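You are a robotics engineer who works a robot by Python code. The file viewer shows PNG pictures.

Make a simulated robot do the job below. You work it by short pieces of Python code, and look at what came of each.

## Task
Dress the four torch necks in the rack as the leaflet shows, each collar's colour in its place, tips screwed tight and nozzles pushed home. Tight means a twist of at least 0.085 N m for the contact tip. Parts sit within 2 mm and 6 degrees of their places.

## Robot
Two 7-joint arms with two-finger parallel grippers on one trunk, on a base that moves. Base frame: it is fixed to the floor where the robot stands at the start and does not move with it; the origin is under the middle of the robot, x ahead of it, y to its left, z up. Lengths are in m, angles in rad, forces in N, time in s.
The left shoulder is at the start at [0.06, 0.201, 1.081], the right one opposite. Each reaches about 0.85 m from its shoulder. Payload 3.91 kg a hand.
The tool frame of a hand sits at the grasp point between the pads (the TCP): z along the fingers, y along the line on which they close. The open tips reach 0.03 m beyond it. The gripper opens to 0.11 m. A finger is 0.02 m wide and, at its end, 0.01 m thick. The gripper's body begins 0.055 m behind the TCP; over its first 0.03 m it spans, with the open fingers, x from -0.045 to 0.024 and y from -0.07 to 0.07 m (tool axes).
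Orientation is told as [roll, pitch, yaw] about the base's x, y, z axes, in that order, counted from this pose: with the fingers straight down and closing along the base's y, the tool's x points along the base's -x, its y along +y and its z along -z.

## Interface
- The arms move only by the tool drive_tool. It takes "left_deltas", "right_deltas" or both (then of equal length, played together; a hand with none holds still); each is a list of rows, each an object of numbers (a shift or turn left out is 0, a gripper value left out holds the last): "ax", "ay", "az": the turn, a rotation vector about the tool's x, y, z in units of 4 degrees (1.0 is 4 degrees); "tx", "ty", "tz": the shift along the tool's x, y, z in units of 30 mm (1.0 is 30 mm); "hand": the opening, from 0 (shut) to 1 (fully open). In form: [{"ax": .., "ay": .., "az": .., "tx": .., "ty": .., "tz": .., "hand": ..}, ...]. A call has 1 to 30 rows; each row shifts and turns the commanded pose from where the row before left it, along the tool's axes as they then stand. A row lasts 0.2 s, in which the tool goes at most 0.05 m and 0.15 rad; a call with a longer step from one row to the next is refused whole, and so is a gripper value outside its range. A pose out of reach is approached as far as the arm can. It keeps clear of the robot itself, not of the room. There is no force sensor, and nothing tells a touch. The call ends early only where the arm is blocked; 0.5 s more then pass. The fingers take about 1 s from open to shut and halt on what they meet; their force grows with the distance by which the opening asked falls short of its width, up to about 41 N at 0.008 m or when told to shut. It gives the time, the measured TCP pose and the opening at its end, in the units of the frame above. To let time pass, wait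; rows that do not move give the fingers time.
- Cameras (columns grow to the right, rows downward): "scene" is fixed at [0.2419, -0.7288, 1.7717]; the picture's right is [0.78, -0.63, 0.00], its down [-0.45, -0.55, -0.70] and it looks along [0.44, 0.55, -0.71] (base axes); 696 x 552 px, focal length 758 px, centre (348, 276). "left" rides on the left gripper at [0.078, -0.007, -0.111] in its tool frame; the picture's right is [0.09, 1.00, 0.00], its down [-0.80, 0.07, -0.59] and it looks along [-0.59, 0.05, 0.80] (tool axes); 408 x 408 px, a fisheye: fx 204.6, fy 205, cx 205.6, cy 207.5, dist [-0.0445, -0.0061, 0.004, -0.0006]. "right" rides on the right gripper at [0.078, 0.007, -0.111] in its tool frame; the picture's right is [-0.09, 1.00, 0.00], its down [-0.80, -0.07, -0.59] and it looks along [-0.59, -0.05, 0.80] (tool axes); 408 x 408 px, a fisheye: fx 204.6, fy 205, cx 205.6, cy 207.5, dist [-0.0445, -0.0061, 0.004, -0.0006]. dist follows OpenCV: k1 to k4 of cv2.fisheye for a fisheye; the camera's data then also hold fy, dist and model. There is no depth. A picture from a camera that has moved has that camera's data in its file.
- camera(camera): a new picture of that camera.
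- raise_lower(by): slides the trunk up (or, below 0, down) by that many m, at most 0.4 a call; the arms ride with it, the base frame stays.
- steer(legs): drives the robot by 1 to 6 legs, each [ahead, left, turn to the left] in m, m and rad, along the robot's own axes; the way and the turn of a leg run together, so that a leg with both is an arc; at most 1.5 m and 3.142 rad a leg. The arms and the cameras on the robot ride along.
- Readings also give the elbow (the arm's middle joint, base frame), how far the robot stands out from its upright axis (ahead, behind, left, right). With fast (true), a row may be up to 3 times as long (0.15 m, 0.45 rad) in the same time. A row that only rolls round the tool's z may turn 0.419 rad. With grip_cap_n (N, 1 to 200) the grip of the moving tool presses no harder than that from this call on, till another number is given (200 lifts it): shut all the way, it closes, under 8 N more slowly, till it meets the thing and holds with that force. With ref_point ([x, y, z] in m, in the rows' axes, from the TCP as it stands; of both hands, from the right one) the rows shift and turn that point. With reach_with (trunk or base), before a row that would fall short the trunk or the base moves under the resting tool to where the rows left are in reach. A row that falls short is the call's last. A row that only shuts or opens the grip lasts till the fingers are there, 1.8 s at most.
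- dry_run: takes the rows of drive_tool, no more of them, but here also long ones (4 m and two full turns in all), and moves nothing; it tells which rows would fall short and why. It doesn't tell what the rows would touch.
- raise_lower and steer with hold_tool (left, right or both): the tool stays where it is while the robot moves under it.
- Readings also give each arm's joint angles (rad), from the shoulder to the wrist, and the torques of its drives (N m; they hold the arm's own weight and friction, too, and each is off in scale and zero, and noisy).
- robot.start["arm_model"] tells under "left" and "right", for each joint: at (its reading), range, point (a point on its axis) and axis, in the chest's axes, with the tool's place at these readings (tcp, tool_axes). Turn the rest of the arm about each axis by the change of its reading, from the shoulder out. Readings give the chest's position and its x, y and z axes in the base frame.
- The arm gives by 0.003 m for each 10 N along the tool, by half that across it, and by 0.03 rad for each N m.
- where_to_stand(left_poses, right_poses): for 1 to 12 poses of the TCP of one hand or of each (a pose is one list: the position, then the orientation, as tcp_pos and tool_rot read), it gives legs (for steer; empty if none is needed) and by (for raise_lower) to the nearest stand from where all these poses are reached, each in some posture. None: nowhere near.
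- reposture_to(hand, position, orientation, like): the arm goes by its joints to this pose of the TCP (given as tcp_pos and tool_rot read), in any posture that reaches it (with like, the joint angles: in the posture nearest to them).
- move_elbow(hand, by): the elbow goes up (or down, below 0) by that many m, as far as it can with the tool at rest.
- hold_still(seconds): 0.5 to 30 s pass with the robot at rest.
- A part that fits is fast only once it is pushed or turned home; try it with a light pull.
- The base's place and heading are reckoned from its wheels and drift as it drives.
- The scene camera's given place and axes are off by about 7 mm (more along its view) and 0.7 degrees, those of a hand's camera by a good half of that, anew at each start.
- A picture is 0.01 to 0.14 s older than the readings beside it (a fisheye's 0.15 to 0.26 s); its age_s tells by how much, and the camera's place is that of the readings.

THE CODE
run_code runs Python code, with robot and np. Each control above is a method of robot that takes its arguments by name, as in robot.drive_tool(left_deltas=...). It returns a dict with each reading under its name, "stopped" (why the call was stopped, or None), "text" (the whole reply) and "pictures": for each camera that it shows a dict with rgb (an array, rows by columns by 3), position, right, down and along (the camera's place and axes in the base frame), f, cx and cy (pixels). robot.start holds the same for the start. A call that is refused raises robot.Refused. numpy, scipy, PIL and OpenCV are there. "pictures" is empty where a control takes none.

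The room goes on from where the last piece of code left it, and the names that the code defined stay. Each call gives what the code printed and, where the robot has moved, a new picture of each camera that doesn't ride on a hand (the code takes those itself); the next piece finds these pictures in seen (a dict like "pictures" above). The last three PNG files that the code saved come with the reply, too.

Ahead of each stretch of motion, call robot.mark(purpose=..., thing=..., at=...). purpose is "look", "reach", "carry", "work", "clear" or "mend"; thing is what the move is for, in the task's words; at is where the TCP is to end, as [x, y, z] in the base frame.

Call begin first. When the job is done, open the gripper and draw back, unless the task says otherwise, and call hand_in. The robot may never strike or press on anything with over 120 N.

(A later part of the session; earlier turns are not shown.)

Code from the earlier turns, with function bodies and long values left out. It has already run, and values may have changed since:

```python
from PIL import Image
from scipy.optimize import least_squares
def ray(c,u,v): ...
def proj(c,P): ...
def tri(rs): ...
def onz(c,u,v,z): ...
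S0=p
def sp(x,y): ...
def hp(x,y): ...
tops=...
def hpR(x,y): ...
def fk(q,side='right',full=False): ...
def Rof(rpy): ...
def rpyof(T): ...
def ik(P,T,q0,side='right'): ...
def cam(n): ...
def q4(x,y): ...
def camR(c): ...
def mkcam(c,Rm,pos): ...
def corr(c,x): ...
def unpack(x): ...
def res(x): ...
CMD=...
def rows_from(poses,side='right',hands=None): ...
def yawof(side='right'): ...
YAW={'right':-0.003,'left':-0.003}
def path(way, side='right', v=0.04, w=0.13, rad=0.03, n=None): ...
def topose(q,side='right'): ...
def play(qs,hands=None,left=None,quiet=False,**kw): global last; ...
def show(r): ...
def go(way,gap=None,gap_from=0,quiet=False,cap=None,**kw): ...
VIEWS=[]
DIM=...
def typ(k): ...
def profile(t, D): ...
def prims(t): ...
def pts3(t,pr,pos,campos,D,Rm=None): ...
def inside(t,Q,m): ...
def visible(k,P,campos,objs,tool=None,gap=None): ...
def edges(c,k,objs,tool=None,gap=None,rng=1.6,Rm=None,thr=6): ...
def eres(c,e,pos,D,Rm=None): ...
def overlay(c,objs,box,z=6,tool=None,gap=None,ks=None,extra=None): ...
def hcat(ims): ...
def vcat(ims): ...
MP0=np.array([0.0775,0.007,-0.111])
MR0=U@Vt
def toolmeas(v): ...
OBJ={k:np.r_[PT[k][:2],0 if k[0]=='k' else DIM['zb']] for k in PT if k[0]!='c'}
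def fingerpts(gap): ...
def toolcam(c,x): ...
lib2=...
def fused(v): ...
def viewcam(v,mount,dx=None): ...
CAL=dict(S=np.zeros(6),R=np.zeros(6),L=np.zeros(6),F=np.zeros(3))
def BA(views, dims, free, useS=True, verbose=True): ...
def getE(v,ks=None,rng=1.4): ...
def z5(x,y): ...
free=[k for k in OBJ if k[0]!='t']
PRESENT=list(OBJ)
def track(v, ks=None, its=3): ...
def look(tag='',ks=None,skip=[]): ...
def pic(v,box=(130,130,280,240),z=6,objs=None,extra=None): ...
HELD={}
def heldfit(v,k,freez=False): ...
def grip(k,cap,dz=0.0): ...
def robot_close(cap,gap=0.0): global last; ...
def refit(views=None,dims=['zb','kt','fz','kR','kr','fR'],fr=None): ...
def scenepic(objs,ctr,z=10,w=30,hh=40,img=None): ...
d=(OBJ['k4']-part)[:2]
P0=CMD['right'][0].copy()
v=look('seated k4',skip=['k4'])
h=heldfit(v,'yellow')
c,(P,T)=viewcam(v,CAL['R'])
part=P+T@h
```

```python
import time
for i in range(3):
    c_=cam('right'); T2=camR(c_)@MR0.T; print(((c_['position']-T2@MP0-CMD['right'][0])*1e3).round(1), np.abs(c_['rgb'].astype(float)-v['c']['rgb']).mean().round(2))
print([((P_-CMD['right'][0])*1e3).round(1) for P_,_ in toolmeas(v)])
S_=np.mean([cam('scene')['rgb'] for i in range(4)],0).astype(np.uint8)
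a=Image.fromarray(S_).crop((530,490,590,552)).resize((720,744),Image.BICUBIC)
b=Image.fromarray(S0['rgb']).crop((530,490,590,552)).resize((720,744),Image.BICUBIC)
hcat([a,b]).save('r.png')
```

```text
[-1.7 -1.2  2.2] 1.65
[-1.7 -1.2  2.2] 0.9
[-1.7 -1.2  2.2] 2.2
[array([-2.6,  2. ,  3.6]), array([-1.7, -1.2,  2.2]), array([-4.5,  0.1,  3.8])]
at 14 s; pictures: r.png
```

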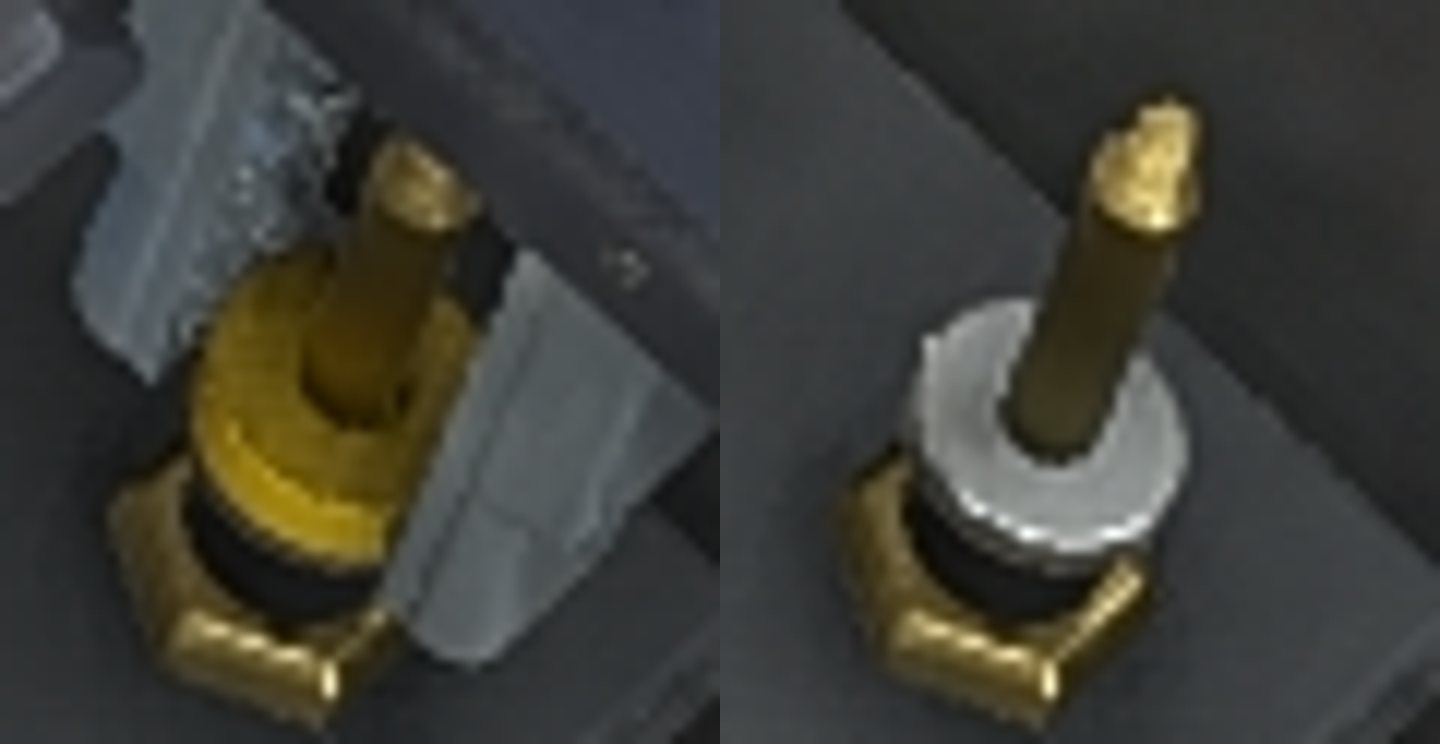

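```python
robot.mark(purpose='clear',thing='yellow collar',at=[0.659,-0.571,1.11])
P0=CMD['right'][0].copy()
qs=[np.r_[P0,0]]+path([[P0[0],P0[1],1.112,0]],v=0.035)
play(qs,[0.038]*len(qs))
PLACED={'yellow':np.r_[OBJ['k4'][:2],DIM['fz']]}
def fitz(c,k,pos,others,tool=None,gap=None,xy=False):
    pos=pos.copy()
    for it in range(3):
        e=edges(c,k,{**others,k:pos},tool,gap,rng=2.0 if it==0 else 1.2)
        def f(z):
            o=eres(c,e,np.r_[pos[:2],z],DIM)/0.35; return o/(1+(o/1.5)**2)**0.25
        pos[2]=least_squares(f,[pos[2]],x_scale=1e-3).x[0]
    return pos
v=look('cleared k4',skip=['k4']); c,tool=viewcam(v,CAL['R'])
print('collar z - flange',fitz(c,'yellow',PLACED['yellow'],{'k4':OBJ['k4']},tool,0.038)[2]-DIM['fz'])
for kk in ['t1','t2','t3','t4']: OBJ[kk][:2]=onz(corr(S0,CAL['S']),*sp(*tops[kk][0]),DIM['zb']+.031)[:2]
ey=(OBJ['n1']-OBJ['n4'])[:2]/5; ex=(OBJ['n4']-OBJ['w4'])[:2]/2
PINS=np.array([OBJ['w4'][:2]+i*ex+j*ey for i in range(3) for j in range(7)])
RAD=dict(col=.0125,w=.0113,p=.008,t=.0062,n=.012)
def clearance(k,yaw,gap,present,pins=True,tipz=0.002):
    a=np.array([np.cos(yaw),np.sin(yaw)]);b=np.array([-a[1],a[0]]); best=(9,None)
    obs_=[(j,OBJ[j][:2],RAD[typ(j)],0.018 if typ(j)=='n' or (typ(j)=='t' and tipz<0.008) else 0.011) for j in present if j!=k and typ(j)!='k']
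    if pins: obs_+=[('pin',q,0.0017,0.011) for q in PINS if np.linalg.norm(q-OBJ[k][:2])>0.004]
    for j,q,r_,th in obs_:
        d=q-OBJ[k][:2]; la=abs(d@a); al=abs(d@b)
        dist=np.hypot(max(la-0.0105,0),max(al-gap/2-th,RAD[typ(k)]-0.001-al,0))-r_
        if dist<best[0]: best=(dist,j)
    return best
pres=list(PRESENT)
for grp,gap,pins in [(['blue','red','green'],.038,True),(['w4','w3','w2','w1'],.036,True),(['p4','p3','p2','p1'],.028,False),(['t4','t3','t2','t1'],.024,False),(['n4','n3','n2','n1'],.036,False)]:
    for k in grp:
        print(k,OBJ[k][:2].round(4),' '.join('%d:%.0f'%(y_,clearance(k,np.radians(y_),gap,pres,pins)[0]*1e3) for y_ in range(-90,91,15))); pres.remove(k)
v1=VIEWS[1]
vcat([pic(v,(150,100,290,190),6,PLACED),pic(v1,(60,120,380,240),4,extra=np.c_[PINS,np.full(21,DIM['zb']+.004)])]).save('r.png')
```

```text
t 15.5 cmd [ 0.6601 -0.5713  1.112 ] 0.0 err mm [-1.8  0.2  1.3] rot [0.0, 0.002, -0.003] gap 0.0378 q [0.318, 0.489, -0.166, 1.012, -0.236, 1.491, -0.459] tau [-4.36, -14.67, 0.45, -5.77, 0.09, -0.07, 0.01] chest z 1.0813
cleared k4 actual-cmd [-1.3 -0.4  1. ] dx [ 0.8 -0.1 -0.5 -0.6 -0.3 -0.7] rpy [-0.0004  0.001  -0.0034] ['k1', 'k2', 'k3']
collar z - flange 0.0007496031230280753
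blue [ 0.6672 -0.2448] -90:10 -75:6 -60:2 -45:-2 -30:-2 -15:-2 0:-2 15:-2 30:-2 45:0 60:4 75:8 90:10
red [ 0.6453 -0.0958] -90:3 -75:8 -60:9 -45:9 -30:10 -15:8 0:10 15:5 30:-1 45:-2 60:-2 75:-2 90:3
green [ 0.6725 -0.0368] -90:7 -75:6 -60:6 -45:1 -30:-2 -15:-2 0:-2 15:-2 30:-2 45:3 60:5 75:7 90:7
w4 [ 0.6007 -0.31  ] -90:-0 -75:-1 -60:-0 -45:7 -30:13 -15:17 0:19 15:17 30:14 45:8 60:1 75:-2 90:-0
w3 [ 0.6781 -0.1856] -90:8 -75:8 -60:4 -45:-2 -30:-2 -15:-2 0:-1 15:-2 30:-2 45:-2 60:4 75:9 90:8
w2 [ 0.6763 -0.1422] -90:6 -75:3 -60:-1 -45:-2 -30:-2 -15:-2 0:-2 15:2 30:1 45:4 60:10 75:10 90:6
w1 [ 0.6238 -0.0312] -90:9 -75:10 -60:4 -45:5 -30:5 -15:3 0:8 15:2 30:-2 45:-1 60:-2 75:3 90:9
p4 [ 0.6374 -0.3091] -90:-6 -75:-6 -60:-1 -45:4 -30:8 -15:11 0:12 15:9 30:6 45:1 60:-5 75:-6 90:-6
p3 [ 0.6992 -0.2923] -90:-4 -75:-0 -60:-1 -45:-1 -30:-1 -15:2 0:9 15:3 30:-5 45:-9 60:-8 75:-9 90:-4
p2 [ 0.6327 -0.1759] -90:55 -75:56 -60:55 -45:57 -30:63 -15:70 0:77 15:70 30:65 45:63 60:58 75:55 90:55
p1 [ 0.7006 -0.0721] -90:-11 -75:-10 -60:-11 -45:-8 -30:-0 -15:6 0:8 15:3 30:5 45:4 60:3 75:-4 90:-11
t4 [ 0.665  -0.3113] -90:23 -75:22 -60:23 -45:27 -30:34 -15:41 0:43 15:41 30:34 45:27 60:23 75:22 90:23
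t3 [ 0.7248 -0.2238] -90:15 -75:15 -60:13 -45:8 -30:2 -15:-5 0:-5 15:-4 30:-6 45:-0 60:7 75:12 90:15
t2 [ 0.7249 -0.108 ] -90:24 -75:21 -60:14 -45:7 -30:4 -15:5 0:5 15:4 30:9 45:13 60:20 75:25 90:24
t1 [ 0.7324 -0.0287] -90:10 -75:9 -60:6 -45:1 -30:-6 -15:-11 0:-10 15:-11 30:-7 45:0 60:5 75:9 90:10
n4 [ 0.7305 -0.311 ] -90:29 -75:26 -60:20 -45:12 -30:4 -15:0 0:2 15:0 30:4 45:13 60:21 75:26 90:29
n3 [ 0.731  -0.2611] -90:78 -75:74 -60:65 -45:57 -30:52 -15:51 0:52 15:51 30:52 45:58 60:66 75:74 90:78
n2 [ 0.732 -0.161] -90:78 -75:74 -60:65 -45:57 -30:52 -15:50 0:52 15:50 30:52 45:58 60:66 75:74 90:78
n1 [ 0.7327 -0.0611] -90:9000 -75:9000 -60:9000 -45:9000 -30:9000 -15:9000 0:9000 15:9000 30:9000 45:9000 60:9000 75:9000 90:9000
at 15 s; pictures: scene, r.png
```

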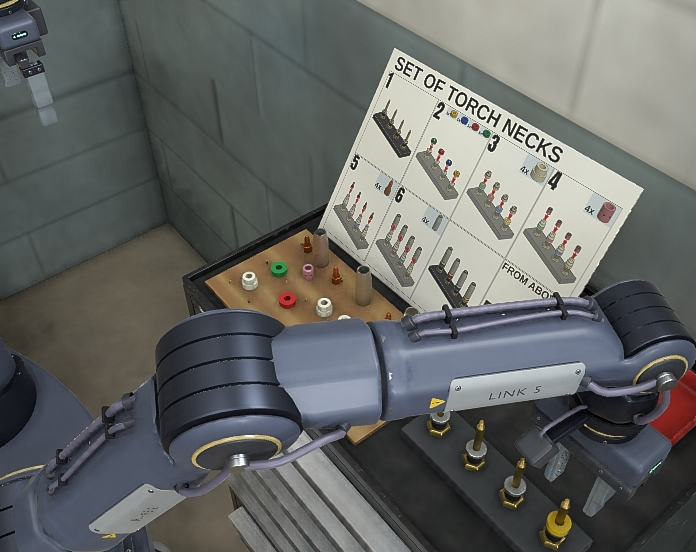

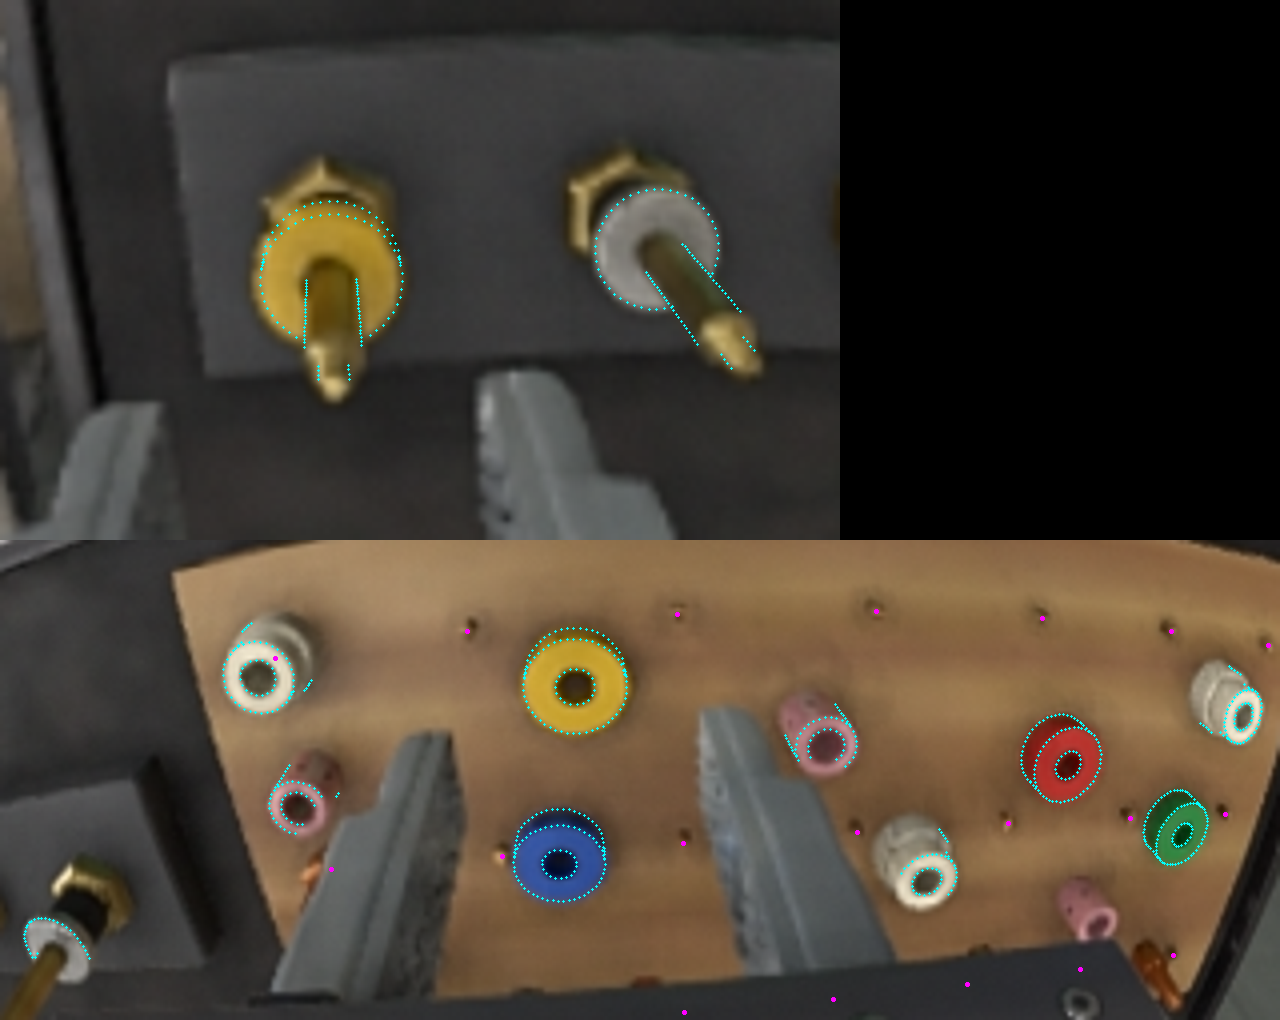

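```python
NAME=dict(col='collar',w='insulator',p='gas diffuser',t='contact tip',n='nozzle')
def thing(k): return (k+' ' if typ(k)=='col' else '')+NAME[typ(k)]
OFFG=np.array([-0.0014,0.0,0.0015])
def reach(k,yaw,gap,tipz,zc=None,appr=0.05):
    P0=CMD['right'][0].copy(); g=np.r_[OBJ[k][:2],DIM['zb']+0.03+tipz]; t=g-OFFG; y0=YAW['right']
    robot.mark(purpose='reach',thing=thing(k),at=g.round(4).tolist())
    zc=P0[2] if zc is None else zc
    way=[]
    fr=np.clip((-0.345-P0[1])/(t[1]-P0[1]),0.05,0.9)
    way.append([P0[0]+fr*(t[0]-P0[0]),P0[1]+fr*(t[1]-P0[1]),zc,y0+fr*(yaw-y0)])
    way.append([t[0],t[1],max(t[2]+appr+0.025,1.08),yaw]); way.append([t[0],t[1],t[2]+0.02,yaw])
    qs=path(way,v=0.045,w=0.14,rad=0.025)
    # even out the turn over the travel, then ease in
    qs=qs[:-1]+[np.r_[t[:2],t[2]+dz,yaw] for dz in (0.02,0.007,0.0)]
    play(qs,[gap]*len(qs))
    v=look('at '+k); return v
def partfit(v,k):
    c,tool=viewcam(v,CAL['R']); objs={j:OBJ[j] for j in v['present']}; pos=OBJ[k].copy()
    for it in range(3):
        objs[k]=pos; e=edges(c,k,objs,tool,v['r']['right_finger_gap'],rng=2.2 if it==0 else 1.3)
        def f(x):
            o=eres(c,e,np.r_[x,pos[2]],DIM)/0.35; return o/(1+(o/1.5)**2)**0.25
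        pos[:2]=least_squares(f,pos[:2],x_scale=1e-3).x
    print(k,'seen-map mm',((pos-OBJ[k])*1e3).round(1),'in tool',(tool[1].T@(pos-tool[0])*1e3).round(1))
    return pos,tool
v=reach('blue',np.radians(75),0.038,0.0025)
refit(); getE(v); refit()
pos,tool=partfit(v,'blue')
pic(v,(90,100,320,240),5).save('r.png')
```

```text
t 18.6 cmd [ 0.6686 -0.2448  0.9988] 1.309 err mm [-2.4  2.3  0. ] rot [0.003, 0.002, 1.311] gap 0.0378 q [-0.086, 0.59, 0.138, 1.595, -0.478, 1.087, -0.857] tau [-4.64, -13.16, 1.57, -5.19, 0.03, -0.06, 0.01] chest z 1.081
at blue actual-cmd [-3.3  0.5  1. ] dx [-0.6 -0.9  0.5  0.9 -0.   0.3] rpy [2.1000e-03 4.0000e-04 1.3107e+00] ['blue', 'w4', 'p3', 'p4', 'n3', 'n4']
rms 0.344 R [-0.5  3.   6.6  0.8  9.   5.5] sd [0.2 0.6 1.  1.2 1.1 1.1] S [ 4.8 -0.4  7.6  0.2 -1.9  4.1] F [ 0.9 -0.4 -0.5]
cam in tool [ 0.0713  0.0059 -0.1075] {'zb': (np.float64(968.0), np.float64(1.1)), 'kt': (np.float64(1063.4), np.float64(1.2)), 'fz': (np.float64(1008.8), np.float64(1.1)), 'kR': (np.float64(4.4), np.float64(0.0)), 'kr': (np.float64(2.0), np.float64(0.1)), 'fR': (np.float64(11.9), np.float64(0.0))}
dx [[0.2, 0.5, -0.5, -0.2, -0.3, -0.5], [-0.1, -0.0, -0.7, -0.4, 0.1, -0.2], [0.2, -0.0, -0.8, -0.7, -0.0, -0.3], [0.1, -0.4, 0.5, 0.6, 0.0, -0.1], [0.5, -0.1, -0.3, -0.5, -0.2, -0.4], [-0.5, -0.5, 0.6, 0.2, -0.1, 0.4]]
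rms 0.346 R [-0.5  3.   6.5  0.7  9.   5.5] sd [0.2 0.6 1.  1.2 1.1 1.1] S [ 4.7 -0.4  7.5  0.2 -1.8  4.1] F [ 0.9 -0.4 -0.5]
cam in tool [ 0.0713  0.0059 -0.1075] {'zb': (np.float64(968.0), np.float64(1.1)), 'kt': (np.float64(1063.5), np.float64(1.2)), 'fz': (np.float64(1008.8), np.float64(1.1)), 'kR': (np.float64(4.4), np.float64(0.0)), 'kr': (np.float64(2.0), np.float64(0.1)), 'fR': (np.float64(11.9), np.float64(0.0))}
dx [[0.2, 0.5, -0.5, -0.2, -0.3, -0.5], [-0.1, -0.0, -0.7, -0.4, 0.1, -0.2], [0.2, -0.0, -0.8, -0.7, 0.0, -0.3], [0.1, -0.4, 0.5, 0.6, 0.0, -0.1], [0.5, -0.1, -0.3, -0.5, -0.2, -0.4], [-0.5, -0.5, 0.6, 0.3, -0.1, 0.4]]
blue seen-map mm [ 0.  -0.1  0. ] in tool [ 0.2 -2.  31.9]
at 19 s; pictures: scene, r.png
```

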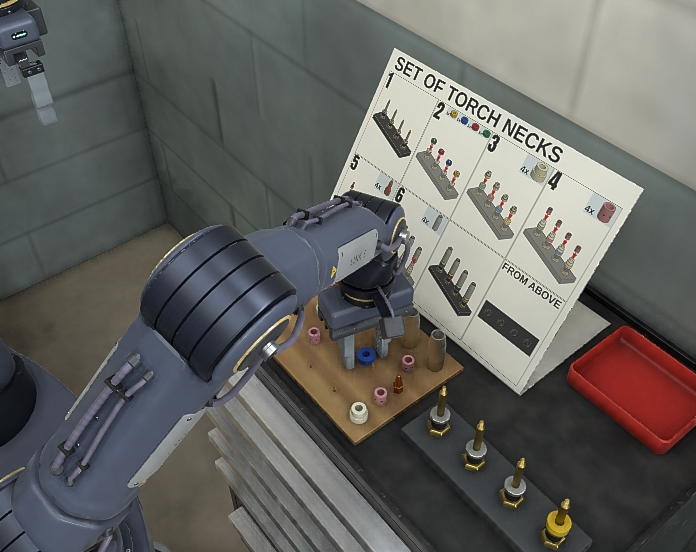

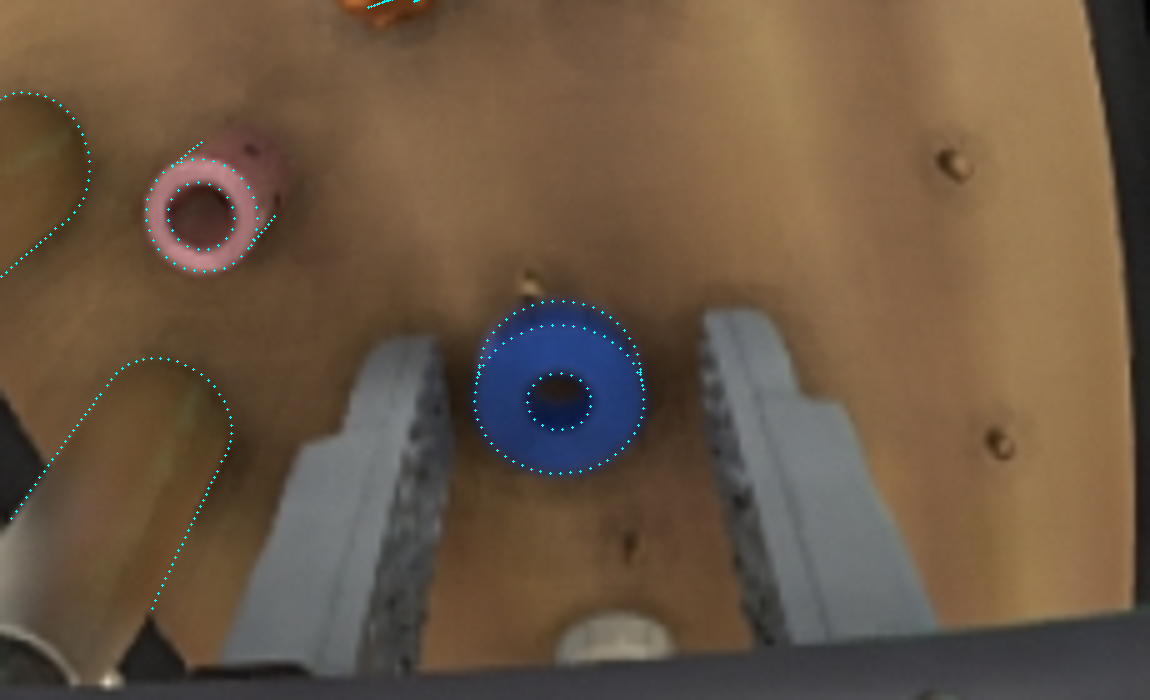

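```python
def typ(k): return 'col' if k.rstrip('@') in('green','red','blue','yellow') else k[0]
ON={}
def stackz(t,D): return D['fz']+dict(col=0,w=D['colH'],p=D['colH']+D['wH'],t=D['colH']+D['wH']+D['pH'],n=D['colH']+D['wh'])[t]
exec(lib2.replace("CAL=dict(S=np.zeros(6),R=np.zeros(6),L=np.zeros(6),F=np.zeros(3))","").replace("for k in O: O[k][2]=0 if k[0]=='k' else D['zb']","for k in O: O[k][2]=0 if k[0]=='k' else D['zb']\n        for k,nk in ON.items(): O[k]=np.r_[O[nk][:2],stackz(typ(k),D)]"))
def placed(k,nk):
    ON[k+'@']=nk; OBJ[k+'@']=np.r_[OBJ[nk][:2],stackz(typ(k),DIM)]; PRESENT.append(k+'@')
placed('yellow','k4')
def take(k,v,pos,tipz,cap,dzmax=0.002):
    c,tool=viewcam(v,CAL['R']); d=np.r_[pos[:2],DIM['zb']+0.03+tipz]-tool[0]; d[2]=np.clip(d[2],-dzmax,dzmax)
    q=np.r_[CMD['right'][0]+d,YAW['right']]
    play([q,q],[None,0.0],grip_cap_n=cap)
    v=look('gripped '+k,skip=[k]); c,(P,T)=viewcam(v,CAL['R'])
    HELD.update(p=T.T@(pos-P),R=T.T,k=k); HELD['p']=heldfit(v,k); PRESENT.remove(k); return v
OFFK=np.array([-0.0015,0.0004,0.0003])
def carry(k,nk,yaw,above=0.008,top=None,zc=None,final=None):
    P0=CMD['right'][0].copy(); y0=YAW['right']; n=OBJ[nk]; T=Rof([0,0,yaw]); h=T@HELD['p']
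    top=DIM['kt'] if top is None else top
    hov=np.r_[n[:2],top+above]-h-OFFK; zc=hov[2]+0.014 if zc is None else zc
    robot.mark(purpose='carry',thing=thing(k),at=(np.r_[n[:2],stackz(typ(k),DIM)]-h).round(4).tolist())
    fr=np.clip((-0.355-P0[1])/(hov[1]-P0[1]),0.3,0.85); z1=max(1.085,zc-0.035)
    way=[[P0[0],P0[1],z1,y0],[P0[0]+fr*(hov[0]-P0[0]),P0[1]+fr*(hov[1]-P0[1]),zc,y0+fr*(yaw-y0)],[hov[0],hov[1],zc,yaw],np.r_[hov,yaw]]
    go(way,v=0.045,w=0.14,rad=0.03)
    return aim(k,nk)
def aim(k,nk,skip=[]):
    v=look(k+' over '+nk,skip=skip); h=heldfit(v,k); c,(P,T)=viewcam(v,CAL['R']); part=P+T@h
    print('part z',part[2].round(4),'part-neck mm',((part-OBJ[nk])[:2]*1e3).round(2)); return v,part
def both(v,k,nk,part,dz=-0.015,z=6):
    o={j:OBJ[j] for j in PRESENT if j==nk or ON.get(j)==nk}; o[k]=part
    return hcat([scenepic(o,part+[0,0,dz],z=z,w=32,hh=48),pic(v,(135,115,275,211),z,{k:part})])
v=take('blue',v,pos,0.001,20)
v,part=carry('blue','k3',YAW['right'])
both(v,'blue','k3',part).save('r.png')
```

```text
t 19.9 cmd [ 0.6705 -0.2456  0.9979] 1.309 err mm [-3.2  0.6  2.1] rot [0.003, 0.002, 1.31] gap 0.0232 q [-0.084, 0.597, 0.138, 1.581, -0.476, 1.096, -0.864] tau [-4.3, -12.9, 1.84, -5.31, 0.14, 0.11, 0.02] chest z 1.081
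gripped blue actual-cmd [-3.   0.8  1. ] dx [-0.3  0.2 -1.   0.   0.2 -0.5] rpy [0.0039 0.0024 1.31  ] ['w4', 'p3', 'p4', 'n3', 'n4']
held in tool mm [-0.14  0.11 30.91] n 65 rms 0.21
t 22.4 cmd [ 0.66   -0.511   1.1021] 1.309 err mm [-1.6  0.5 -0.3] rot [0.003, 0.001, 1.31] gap 0.0231 q [0.337, 0.424, 0.052, 1.201, -0.363, 1.428, -1.567] tau [-4.14, -14.53, 1.2, -5.65, -0.02, -0.02, 0.05] chest z 1.0815
blue over k3 actual-cmd [-1.9  0.4  0. ] dx [-0.3  1.  -0.6  0.6  0.2  0.6] rpy [0.0048 0.0015 1.3102] ['k2', 'k3', 'k4', 'yellow@']
held in tool mm [-0.07  0.37 30.91] n 63 rms 0.28
part z 1.0712 part-neck mm [-0.87 -0.  ]
at 22 s; pictures: scene, r.png
```

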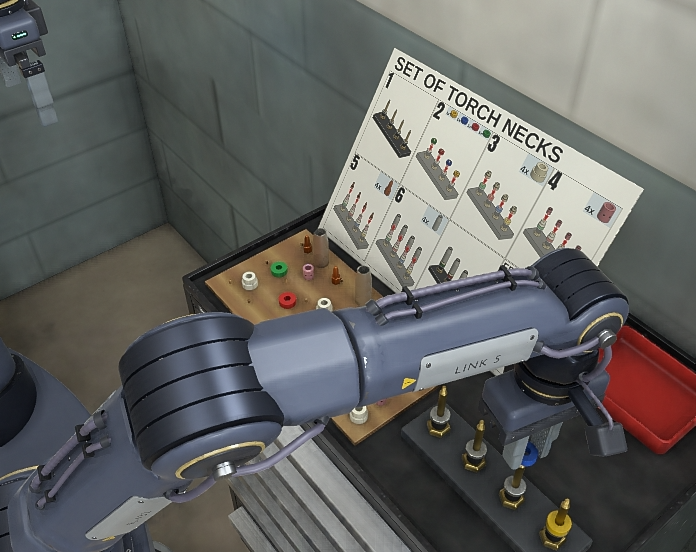

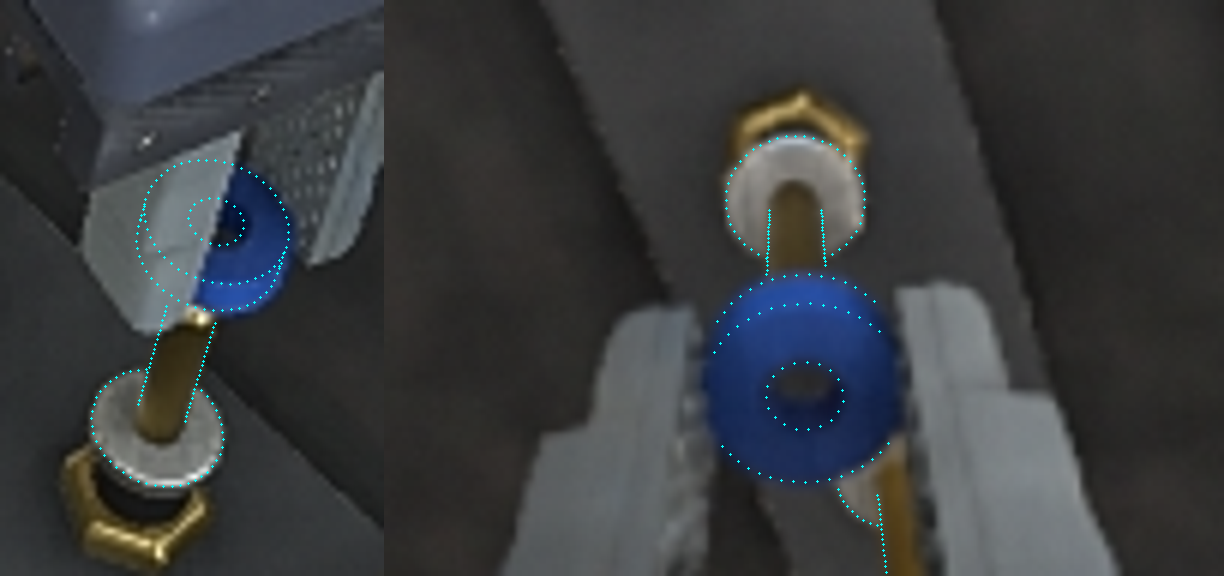

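```python
def slide(k,nk,part,extra=0.0,zs=None,fast=0.013,d=None):
    d=(OBJ[nk]-part)[:2] if d is None else d; P0=CMD['right'][0].copy(); y=YAW['right']
    zt=stackz(typ(k),DIM); dz=part[2]-zt+extra
    zs=DIM['kt']-0.016 if zs is None else zs     # slow till the part's bottom is past this height
    s1=min(part[2]-zs,dz); n1=int(np.ceil(s1/0.006)); zz=list(np.linspace(0,s1,n1+1)[1:])
    if dz-s1>1e-4:
        n2=int(np.ceil((dz-s1)/fast+0.5)); w=np.ones(n2); w[-1]=0.5; zz+=list(s1+np.cumsum(w)/w.sum()*(dz-s1))
    play([np.r_[P0[:2]+d,P0[2]-z,y] for z in zz])
    v=look(k+' seated',skip=[nk]+[j for j in ON if ON[j]==nk]); h=heldfit(v,k); c,(P,T)=viewcam(v,CAL['R']); part=P+T@h
    print('part z - seat mm',((part[2]-zt)*1e3).round(1),'part-neck',((part-OBJ[nk])[:2]*1e3).round(2),'slip mm',((h-HELD['p'])*1e3).round(1)); return v,part
v,part=slide('blue','k3',part)
both(v,'blue','k3',part,0.01).save('r.png')
```

```text
t 24.3 cmd [ 0.6609 -0.511   1.0397] 1.309 err mm [-1.8 -0.2  0.6] rot [0.003, 0.002, 1.31] gap 0.0231 q [0.372, 0.471, 0.038, 1.319, -0.37, 1.255, -1.552] tau [-4.24, -14.59, 0.91, -5.15, 0.0, -0.05, 0.07] chest z 1.0815
blue seated actual-cmd [-1.6  0.2  1.2] dx [0.1 1.2 0.  1.1 0.4 0. ] rpy [0.0047 0.0017 1.3092] ['k4', 'yellow@']
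held in tool mm [ 0.59  0.33 30.91] n 47 rms 0.37
part z - seat mm 1.1 part-neck [ 0.23 -0.89] slip mm [ 0.7  0.2 -0. ]
at 24 s; pictures: scene, r.png
```

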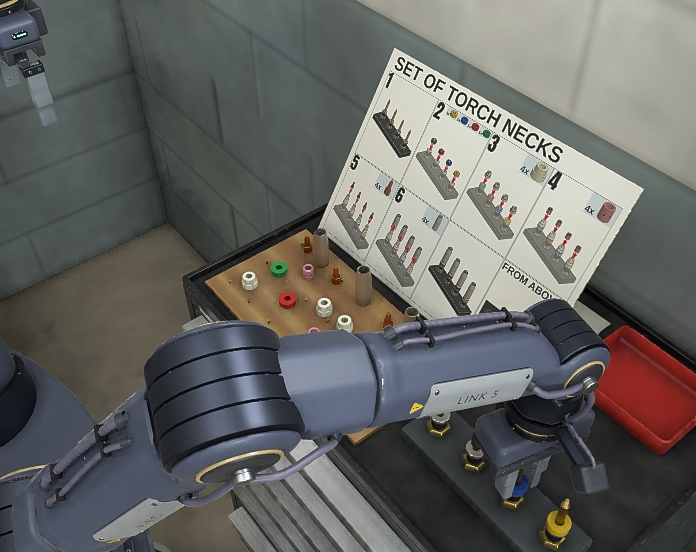

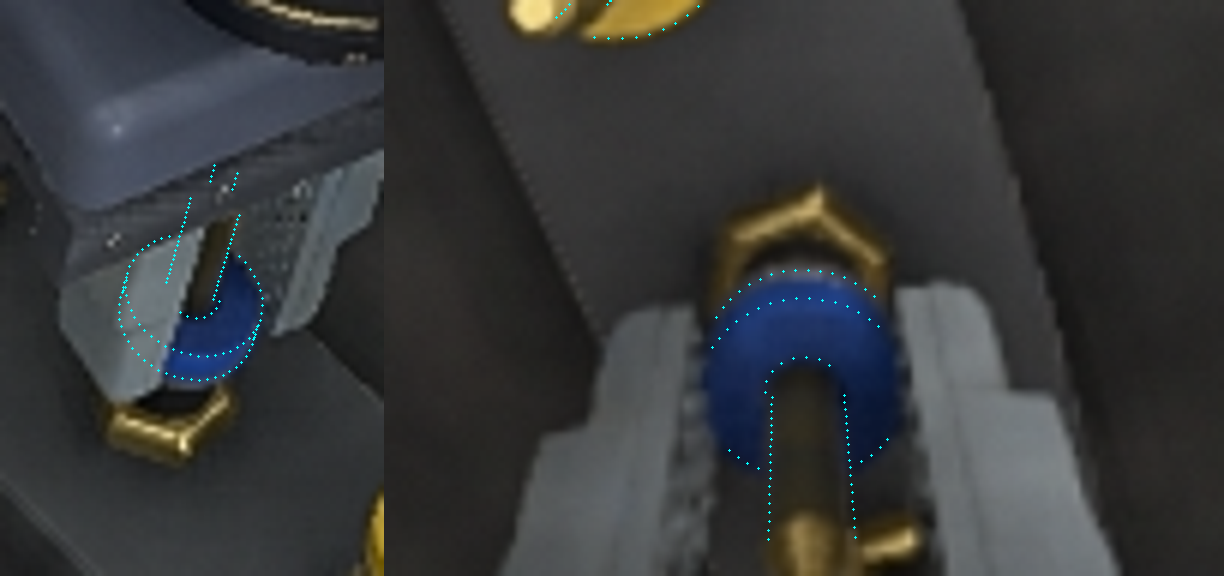

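```python
def release(k,nk,gap,zup=None):
    P0=CMD['right'][0].copy(); y=YAW['right']; zup=DIM['kt']+0.047 if zup is None else zup
    robot.mark(purpose='clear',thing=thing(k),at=[round(P0[0],4),round(P0[1],4),round(zup,4)])
    qs=[np.r_[P0,y]]+path([[P0[0],P0[1],zup,y]],v=0.035)
    play(qs,[gap]*len(qs),quiet=True); placed(k,nk)
    v=look('cleared '+nk,skip=[k+'@']); c,tool=viewcam(v,CAL['R'])
    if typ(k)!='t':
        z=fitz(c,k+'@',OBJ[k+'@'],{j:OBJ[j] for j in PRESENT if j!=k+'@'},tool,gap)[2]; print(k,'height over its seat mm',round((z-OBJ[k+'@'][2])*1e3,1))
    return v
v0=release('blue','k3',0.038)
OFFG=np.array([-0.003,0.0005,0.0012])
v=reach('green',np.radians(75),0.038,0.0025)
pos,tool=partfit(v,'green')
hcat([pic(v0,(150,90,270,210),5),pic(v,(110,110,300,230),5)]).save('r.png')
```

```text
cleared k3 actual-cmd [-1.8  0.   1.4] dx [ 0.1  0.8 -0.4  0.6  0.   0.7] rpy [0.0047 0.0019 1.3099] ['k2', 'k3', 'k4', 'yellow@']
blue height over its seat mm -0.2
t 30.0 cmd [ 0.6757 -0.0371  0.9993] 1.309 err mm [-3.   1.3  1.1] rot [0.001, 0.001, 1.308] gap 0.0381 q [-0.454, 0.906, 0.182, 1.278, -0.464, 1.21, -0.511] tau [-5.29, -16.61, 1.79, -5.59, 0.07, 0.03, 0.02] chest z 1.0813
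at green actual-cmd [-2.6  1.4  1.2] dx [ 0.4  0.3 -0.7 -0.3  0.1  0.4] rpy [1.3000e-03 1.0000e-03 1.3084e+00] ['green', 'red', 'w1', 'w2', 'w3', 'p1', 'n1', 'n2']
green seen-map mm [0.1 0.1 0. ] in tool [ 0.8  0.1 32.5]
at 30 s; pictures: scene, r.png
```

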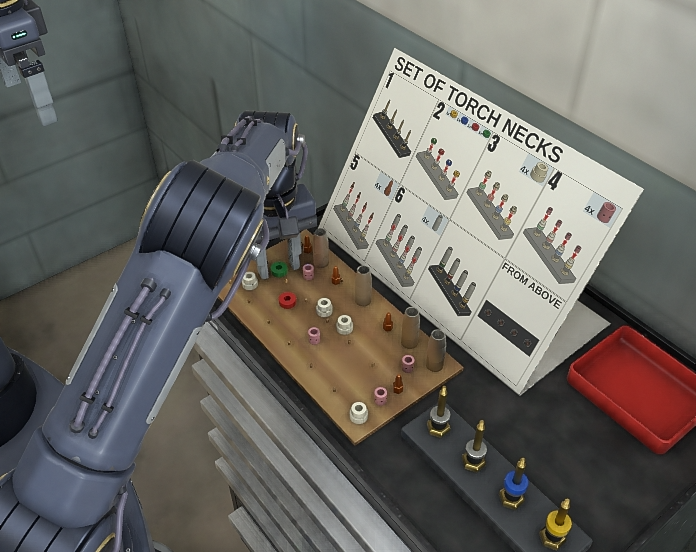

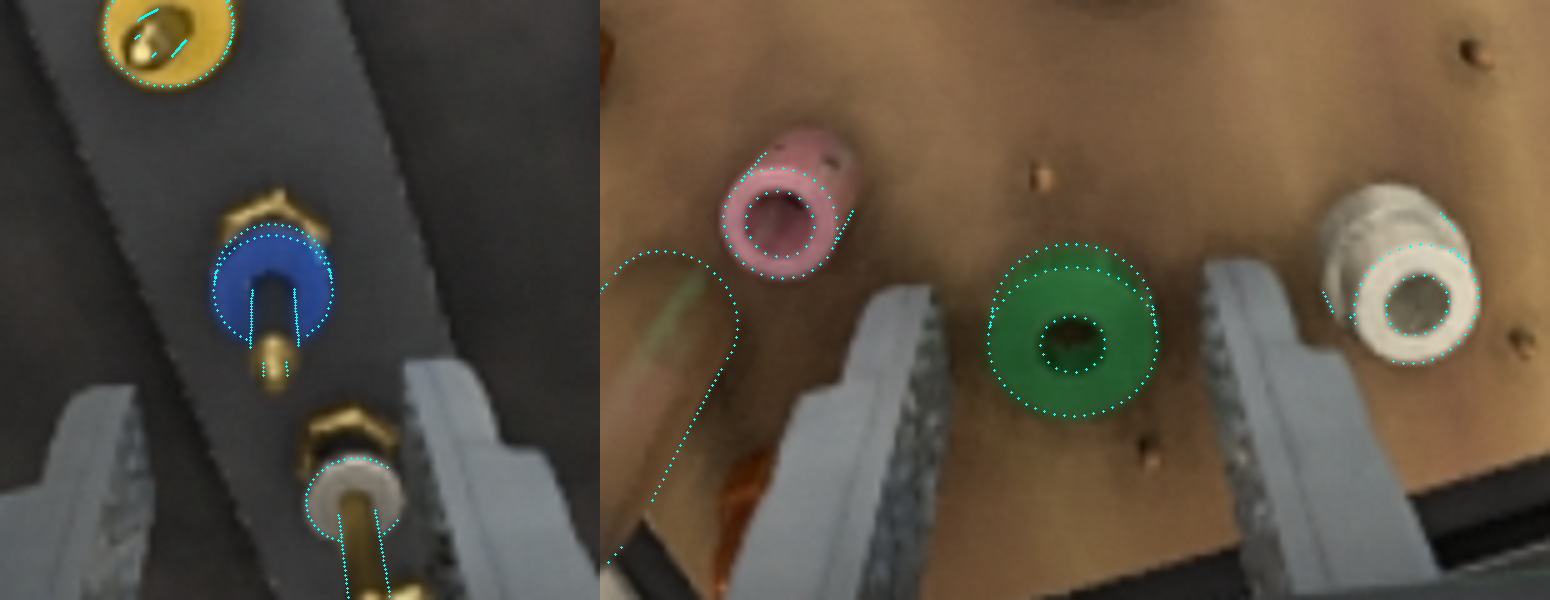

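```python
OFFK=np.array([-0.002,0.0004,0.0003])
v=take('green',v,pos,0.0012,20)
v,part=carry('green','k1',YAW['right'])
both(v,'green','k1',part).save('r.png')
```

```text
t 31.3 cmd [ 0.6754 -0.0378  0.998 ] 1.309 err mm [-2.7  2.6  0.9] rot [0.004, 0.004, 1.31] gap 0.0243 q [-0.454, 0.908, 0.18, 1.274, -0.464, 1.213, -0.513] tau [-5.3, -16.12, 1.76, -5.49, 0.09, 0.04, 0.04] chest z 1.0813
gripped green actual-cmd [-1.8  1.2  1.6] dx [ 0.6 -0.3 -0.1 -0.1  0.4 -0.4] rpy [0.0038 0.0035 1.3086] ['red', 'w1', 'w2', 'w3', 'p1', 'n1', 'n2']
held in tool mm [-0.67  0.18 31.57] n 71 rms 0.21
t 34.0 cmd [ 0.6616 -0.3914  1.1027] 1.309 err mm [-0.4  0.2  3. ] rot [0.004, 0.004, 1.31] gap 0.0243 q [0.14, 0.386, 0.126, 1.382, -0.407, 1.388, -1.257] tau [-4.51, -12.8, 1.45, -5.56, -0.01, -0.05, 0.07] chest z 1.0803
green over k1 actual-cmd [-1.1 -0.4  2.9] dx [-0.5 -0.1  0.2  0.2 -0.   0.1] rpy [0.0033 0.0032 1.3094] ['w4', 'k1', 'k2', 'k3', 'yellow@', 'blue@']
held in tool mm [-0.85  0.22 31.57] n 69 rms 0.42
part z 1.0741 part-neck mm [ 0.83 -0.73]
at 34 s; pictures: scene, r.png
```

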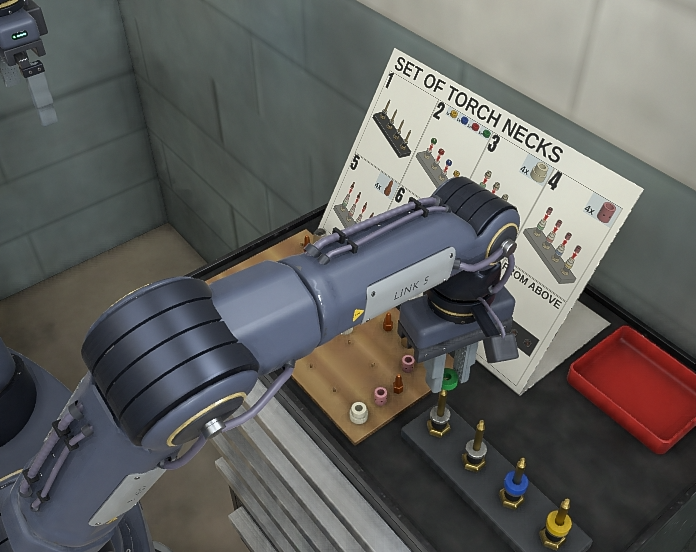

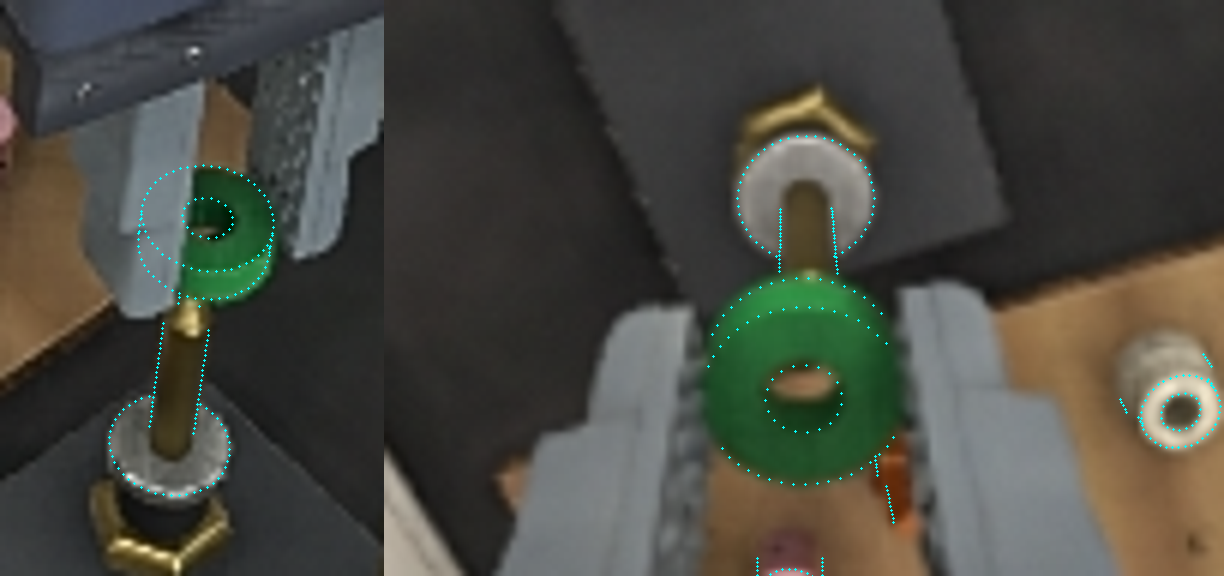

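```python
def slide2(k,nk,v,part,extra=0.0,**kw):
    d=(OBJ[nk]-part)[:2]+0.4*(v['off'][:2]-np.array([-0.0019,0.0002]))
    return slide(k,nk,part,extra=extra-(v['off'][2]-0.0012),d=d,**kw)
def ok_seat(k,part,tol=0.0028):
    assert abs(part[2]-stackz(typ(k),DIM))<tol,'not seated'
v,part=slide2('green','k1',v,part); a=pic(v,(150,140,260,240),5,{'green':part}); a.save('r.png'); ok_seat('green',part)
v0=release('green','k1',0.038)
OFFG=np.array([-0.002,0.0005,0.0012])
v=reach('red',np.radians(0),0.038,0.0025)
pos,tool=partfit(v,'red')
hcat([a,pic(v0,(150,90,270,210),5),pic(v,(130,110,280,230),5)]).save('r.png')
```

```text
t 36.7 cmd [ 0.6611 -0.3909  1.0392] 1.309 err mm [-0.7  1.   2.9] rot [0.004, 0.004, 1.31] gap 0.0243 q [0.175, 0.438, 0.105, 1.508, -0.426, 1.204, -1.234] tau [-4.64, -11.12, 1.58, -5.0, 0.11, -0.11, 0.05] chest z 1.0803
green seated actual-cmd [-1.  -0.2  2. ] dx [-0.2 -0.4 -0.3  0.2 -0.1 -0.7] rpy [0.0033 0.0033 1.3071] ['w4', 'k2', 'k3', 'blue@']
held in tool mm [ 0.7   0.18 31.57] n 44 rms 0.39
part z - seat mm 0.9 part-neck [ 0.06 -1.52] slip mm [ 1.4  0.  -0. ]
cleared k1 actual-cmd [-1.   0.6  1.3] dx [ 0.2 -0.3 -0.5  0.4 -0.4 -0.2] rpy [0.004  0.0034 1.3091] ['w4', 'k1', 'k2', 'k3', 'yellow@', 'blue@']
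green height over its seat mm 0.1
t 41.8 cmd [ 0.6474 -0.0961  0.9993] 0.0 err mm [-1.9  1.   0.5] rot [-0.004, 0.001, 0.0] gap 0.0376 q [-0.496, 0.742, -0.01, 1.513, -0.344, 1.084, 0.675] tau [-5.08, -13.81, 0.92, -5.11, 0.08, -0.02, 0.05] chest z 1.0801
at red actual-cmd [-1.2  1.   0.7] dx [ 1.1 -0.3  0.3  0.6  0.2 -0.5] rpy [-0.0033  0.0017  0.0003] ['red', 'w1', 'w3', 'w4', 'p2', 'p4']
red seen-map mm [0.  0.3 0. ] in tool [ 0.7 -0.1 32. ]
at 42 s; pictures: scene, r.png
```

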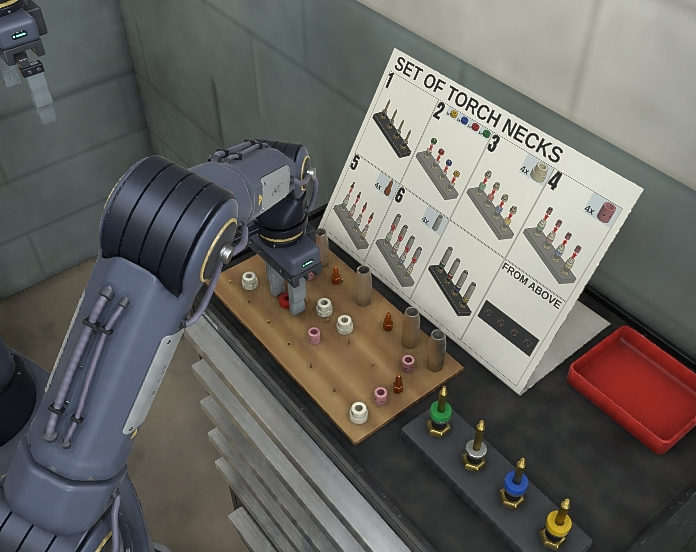

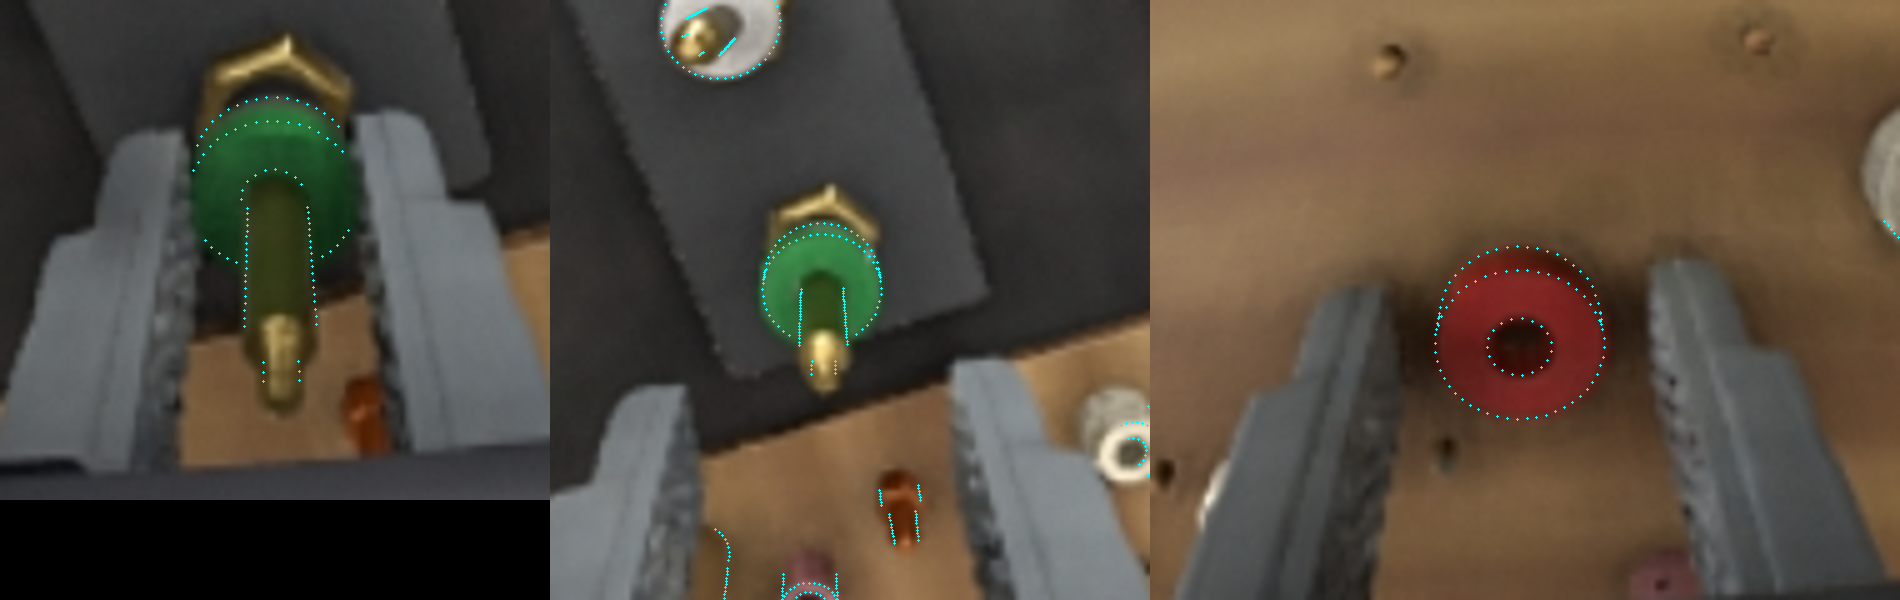

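```python
OFFK=np.array([-0.0015,0.0002,0.001])
v=take('red',v,pos,0.0012,20)
v,part=carry('red','k2',YAW['right'])
both(v,'red','k2',part).save('r.png')
```

```text
t 43.1 cmd [ 0.6467 -0.0963  0.9985] 0.0 err mm [-1.6  1.2  1. ] rot [-0.002, 0.001, 0.002] gap 0.0231 q [-0.494, 0.74, -0.01, 1.517, -0.344, 1.08, 0.675] tau [-4.32, -12.6, 0.87, -5.33, 0.13, -0.07, -0.02] chest z 1.0801
gripped red actual-cmd [-1.5  1.3  0.6] dx [-0.1  0.1 -0.2  0.3  0.1 -0.8] rpy [-0.0015  0.0005  0.0005] ['w1', 'w2', 'w3', 'w4', 'p2', 'p4']
held in tool mm [-1.000e-01  3.000e-02  3.114e+01] n 63 rms 0.25
t 45.8 cmd [ 0.6606 -0.4506  1.1016] 0.0 err mm [-3.5 -0.2  0.4] rot [-0.002, 0.001, 0.002] gap 0.0231 q [0.068, 0.387, -0.162, 1.323, -0.286, 1.365, -0.171] tau [-4.6, -12.37, 0.9, -5.8, 0.03, -0.04, 0.04] chest z 1.0813
red over k2 actual-cmd [-1.9  0.  -0.1] dx [ 1.5  0.1 -0.5  1.9 -0.5  0.3] rpy [ 0.0018 -0.0006  0.0014] ['w4', 'p4', 'k1', 'k2', 'k3', 'k4', 'yellow@', 'blue@', 'green@']
held in tool mm [-7.000e-02 -2.000e-02  3.114e+01] n 67 rms 0.31
part z 1.0704 part-neck mm [-0.46 -0.16]
at 46 s; pictures: scene, r.png
```

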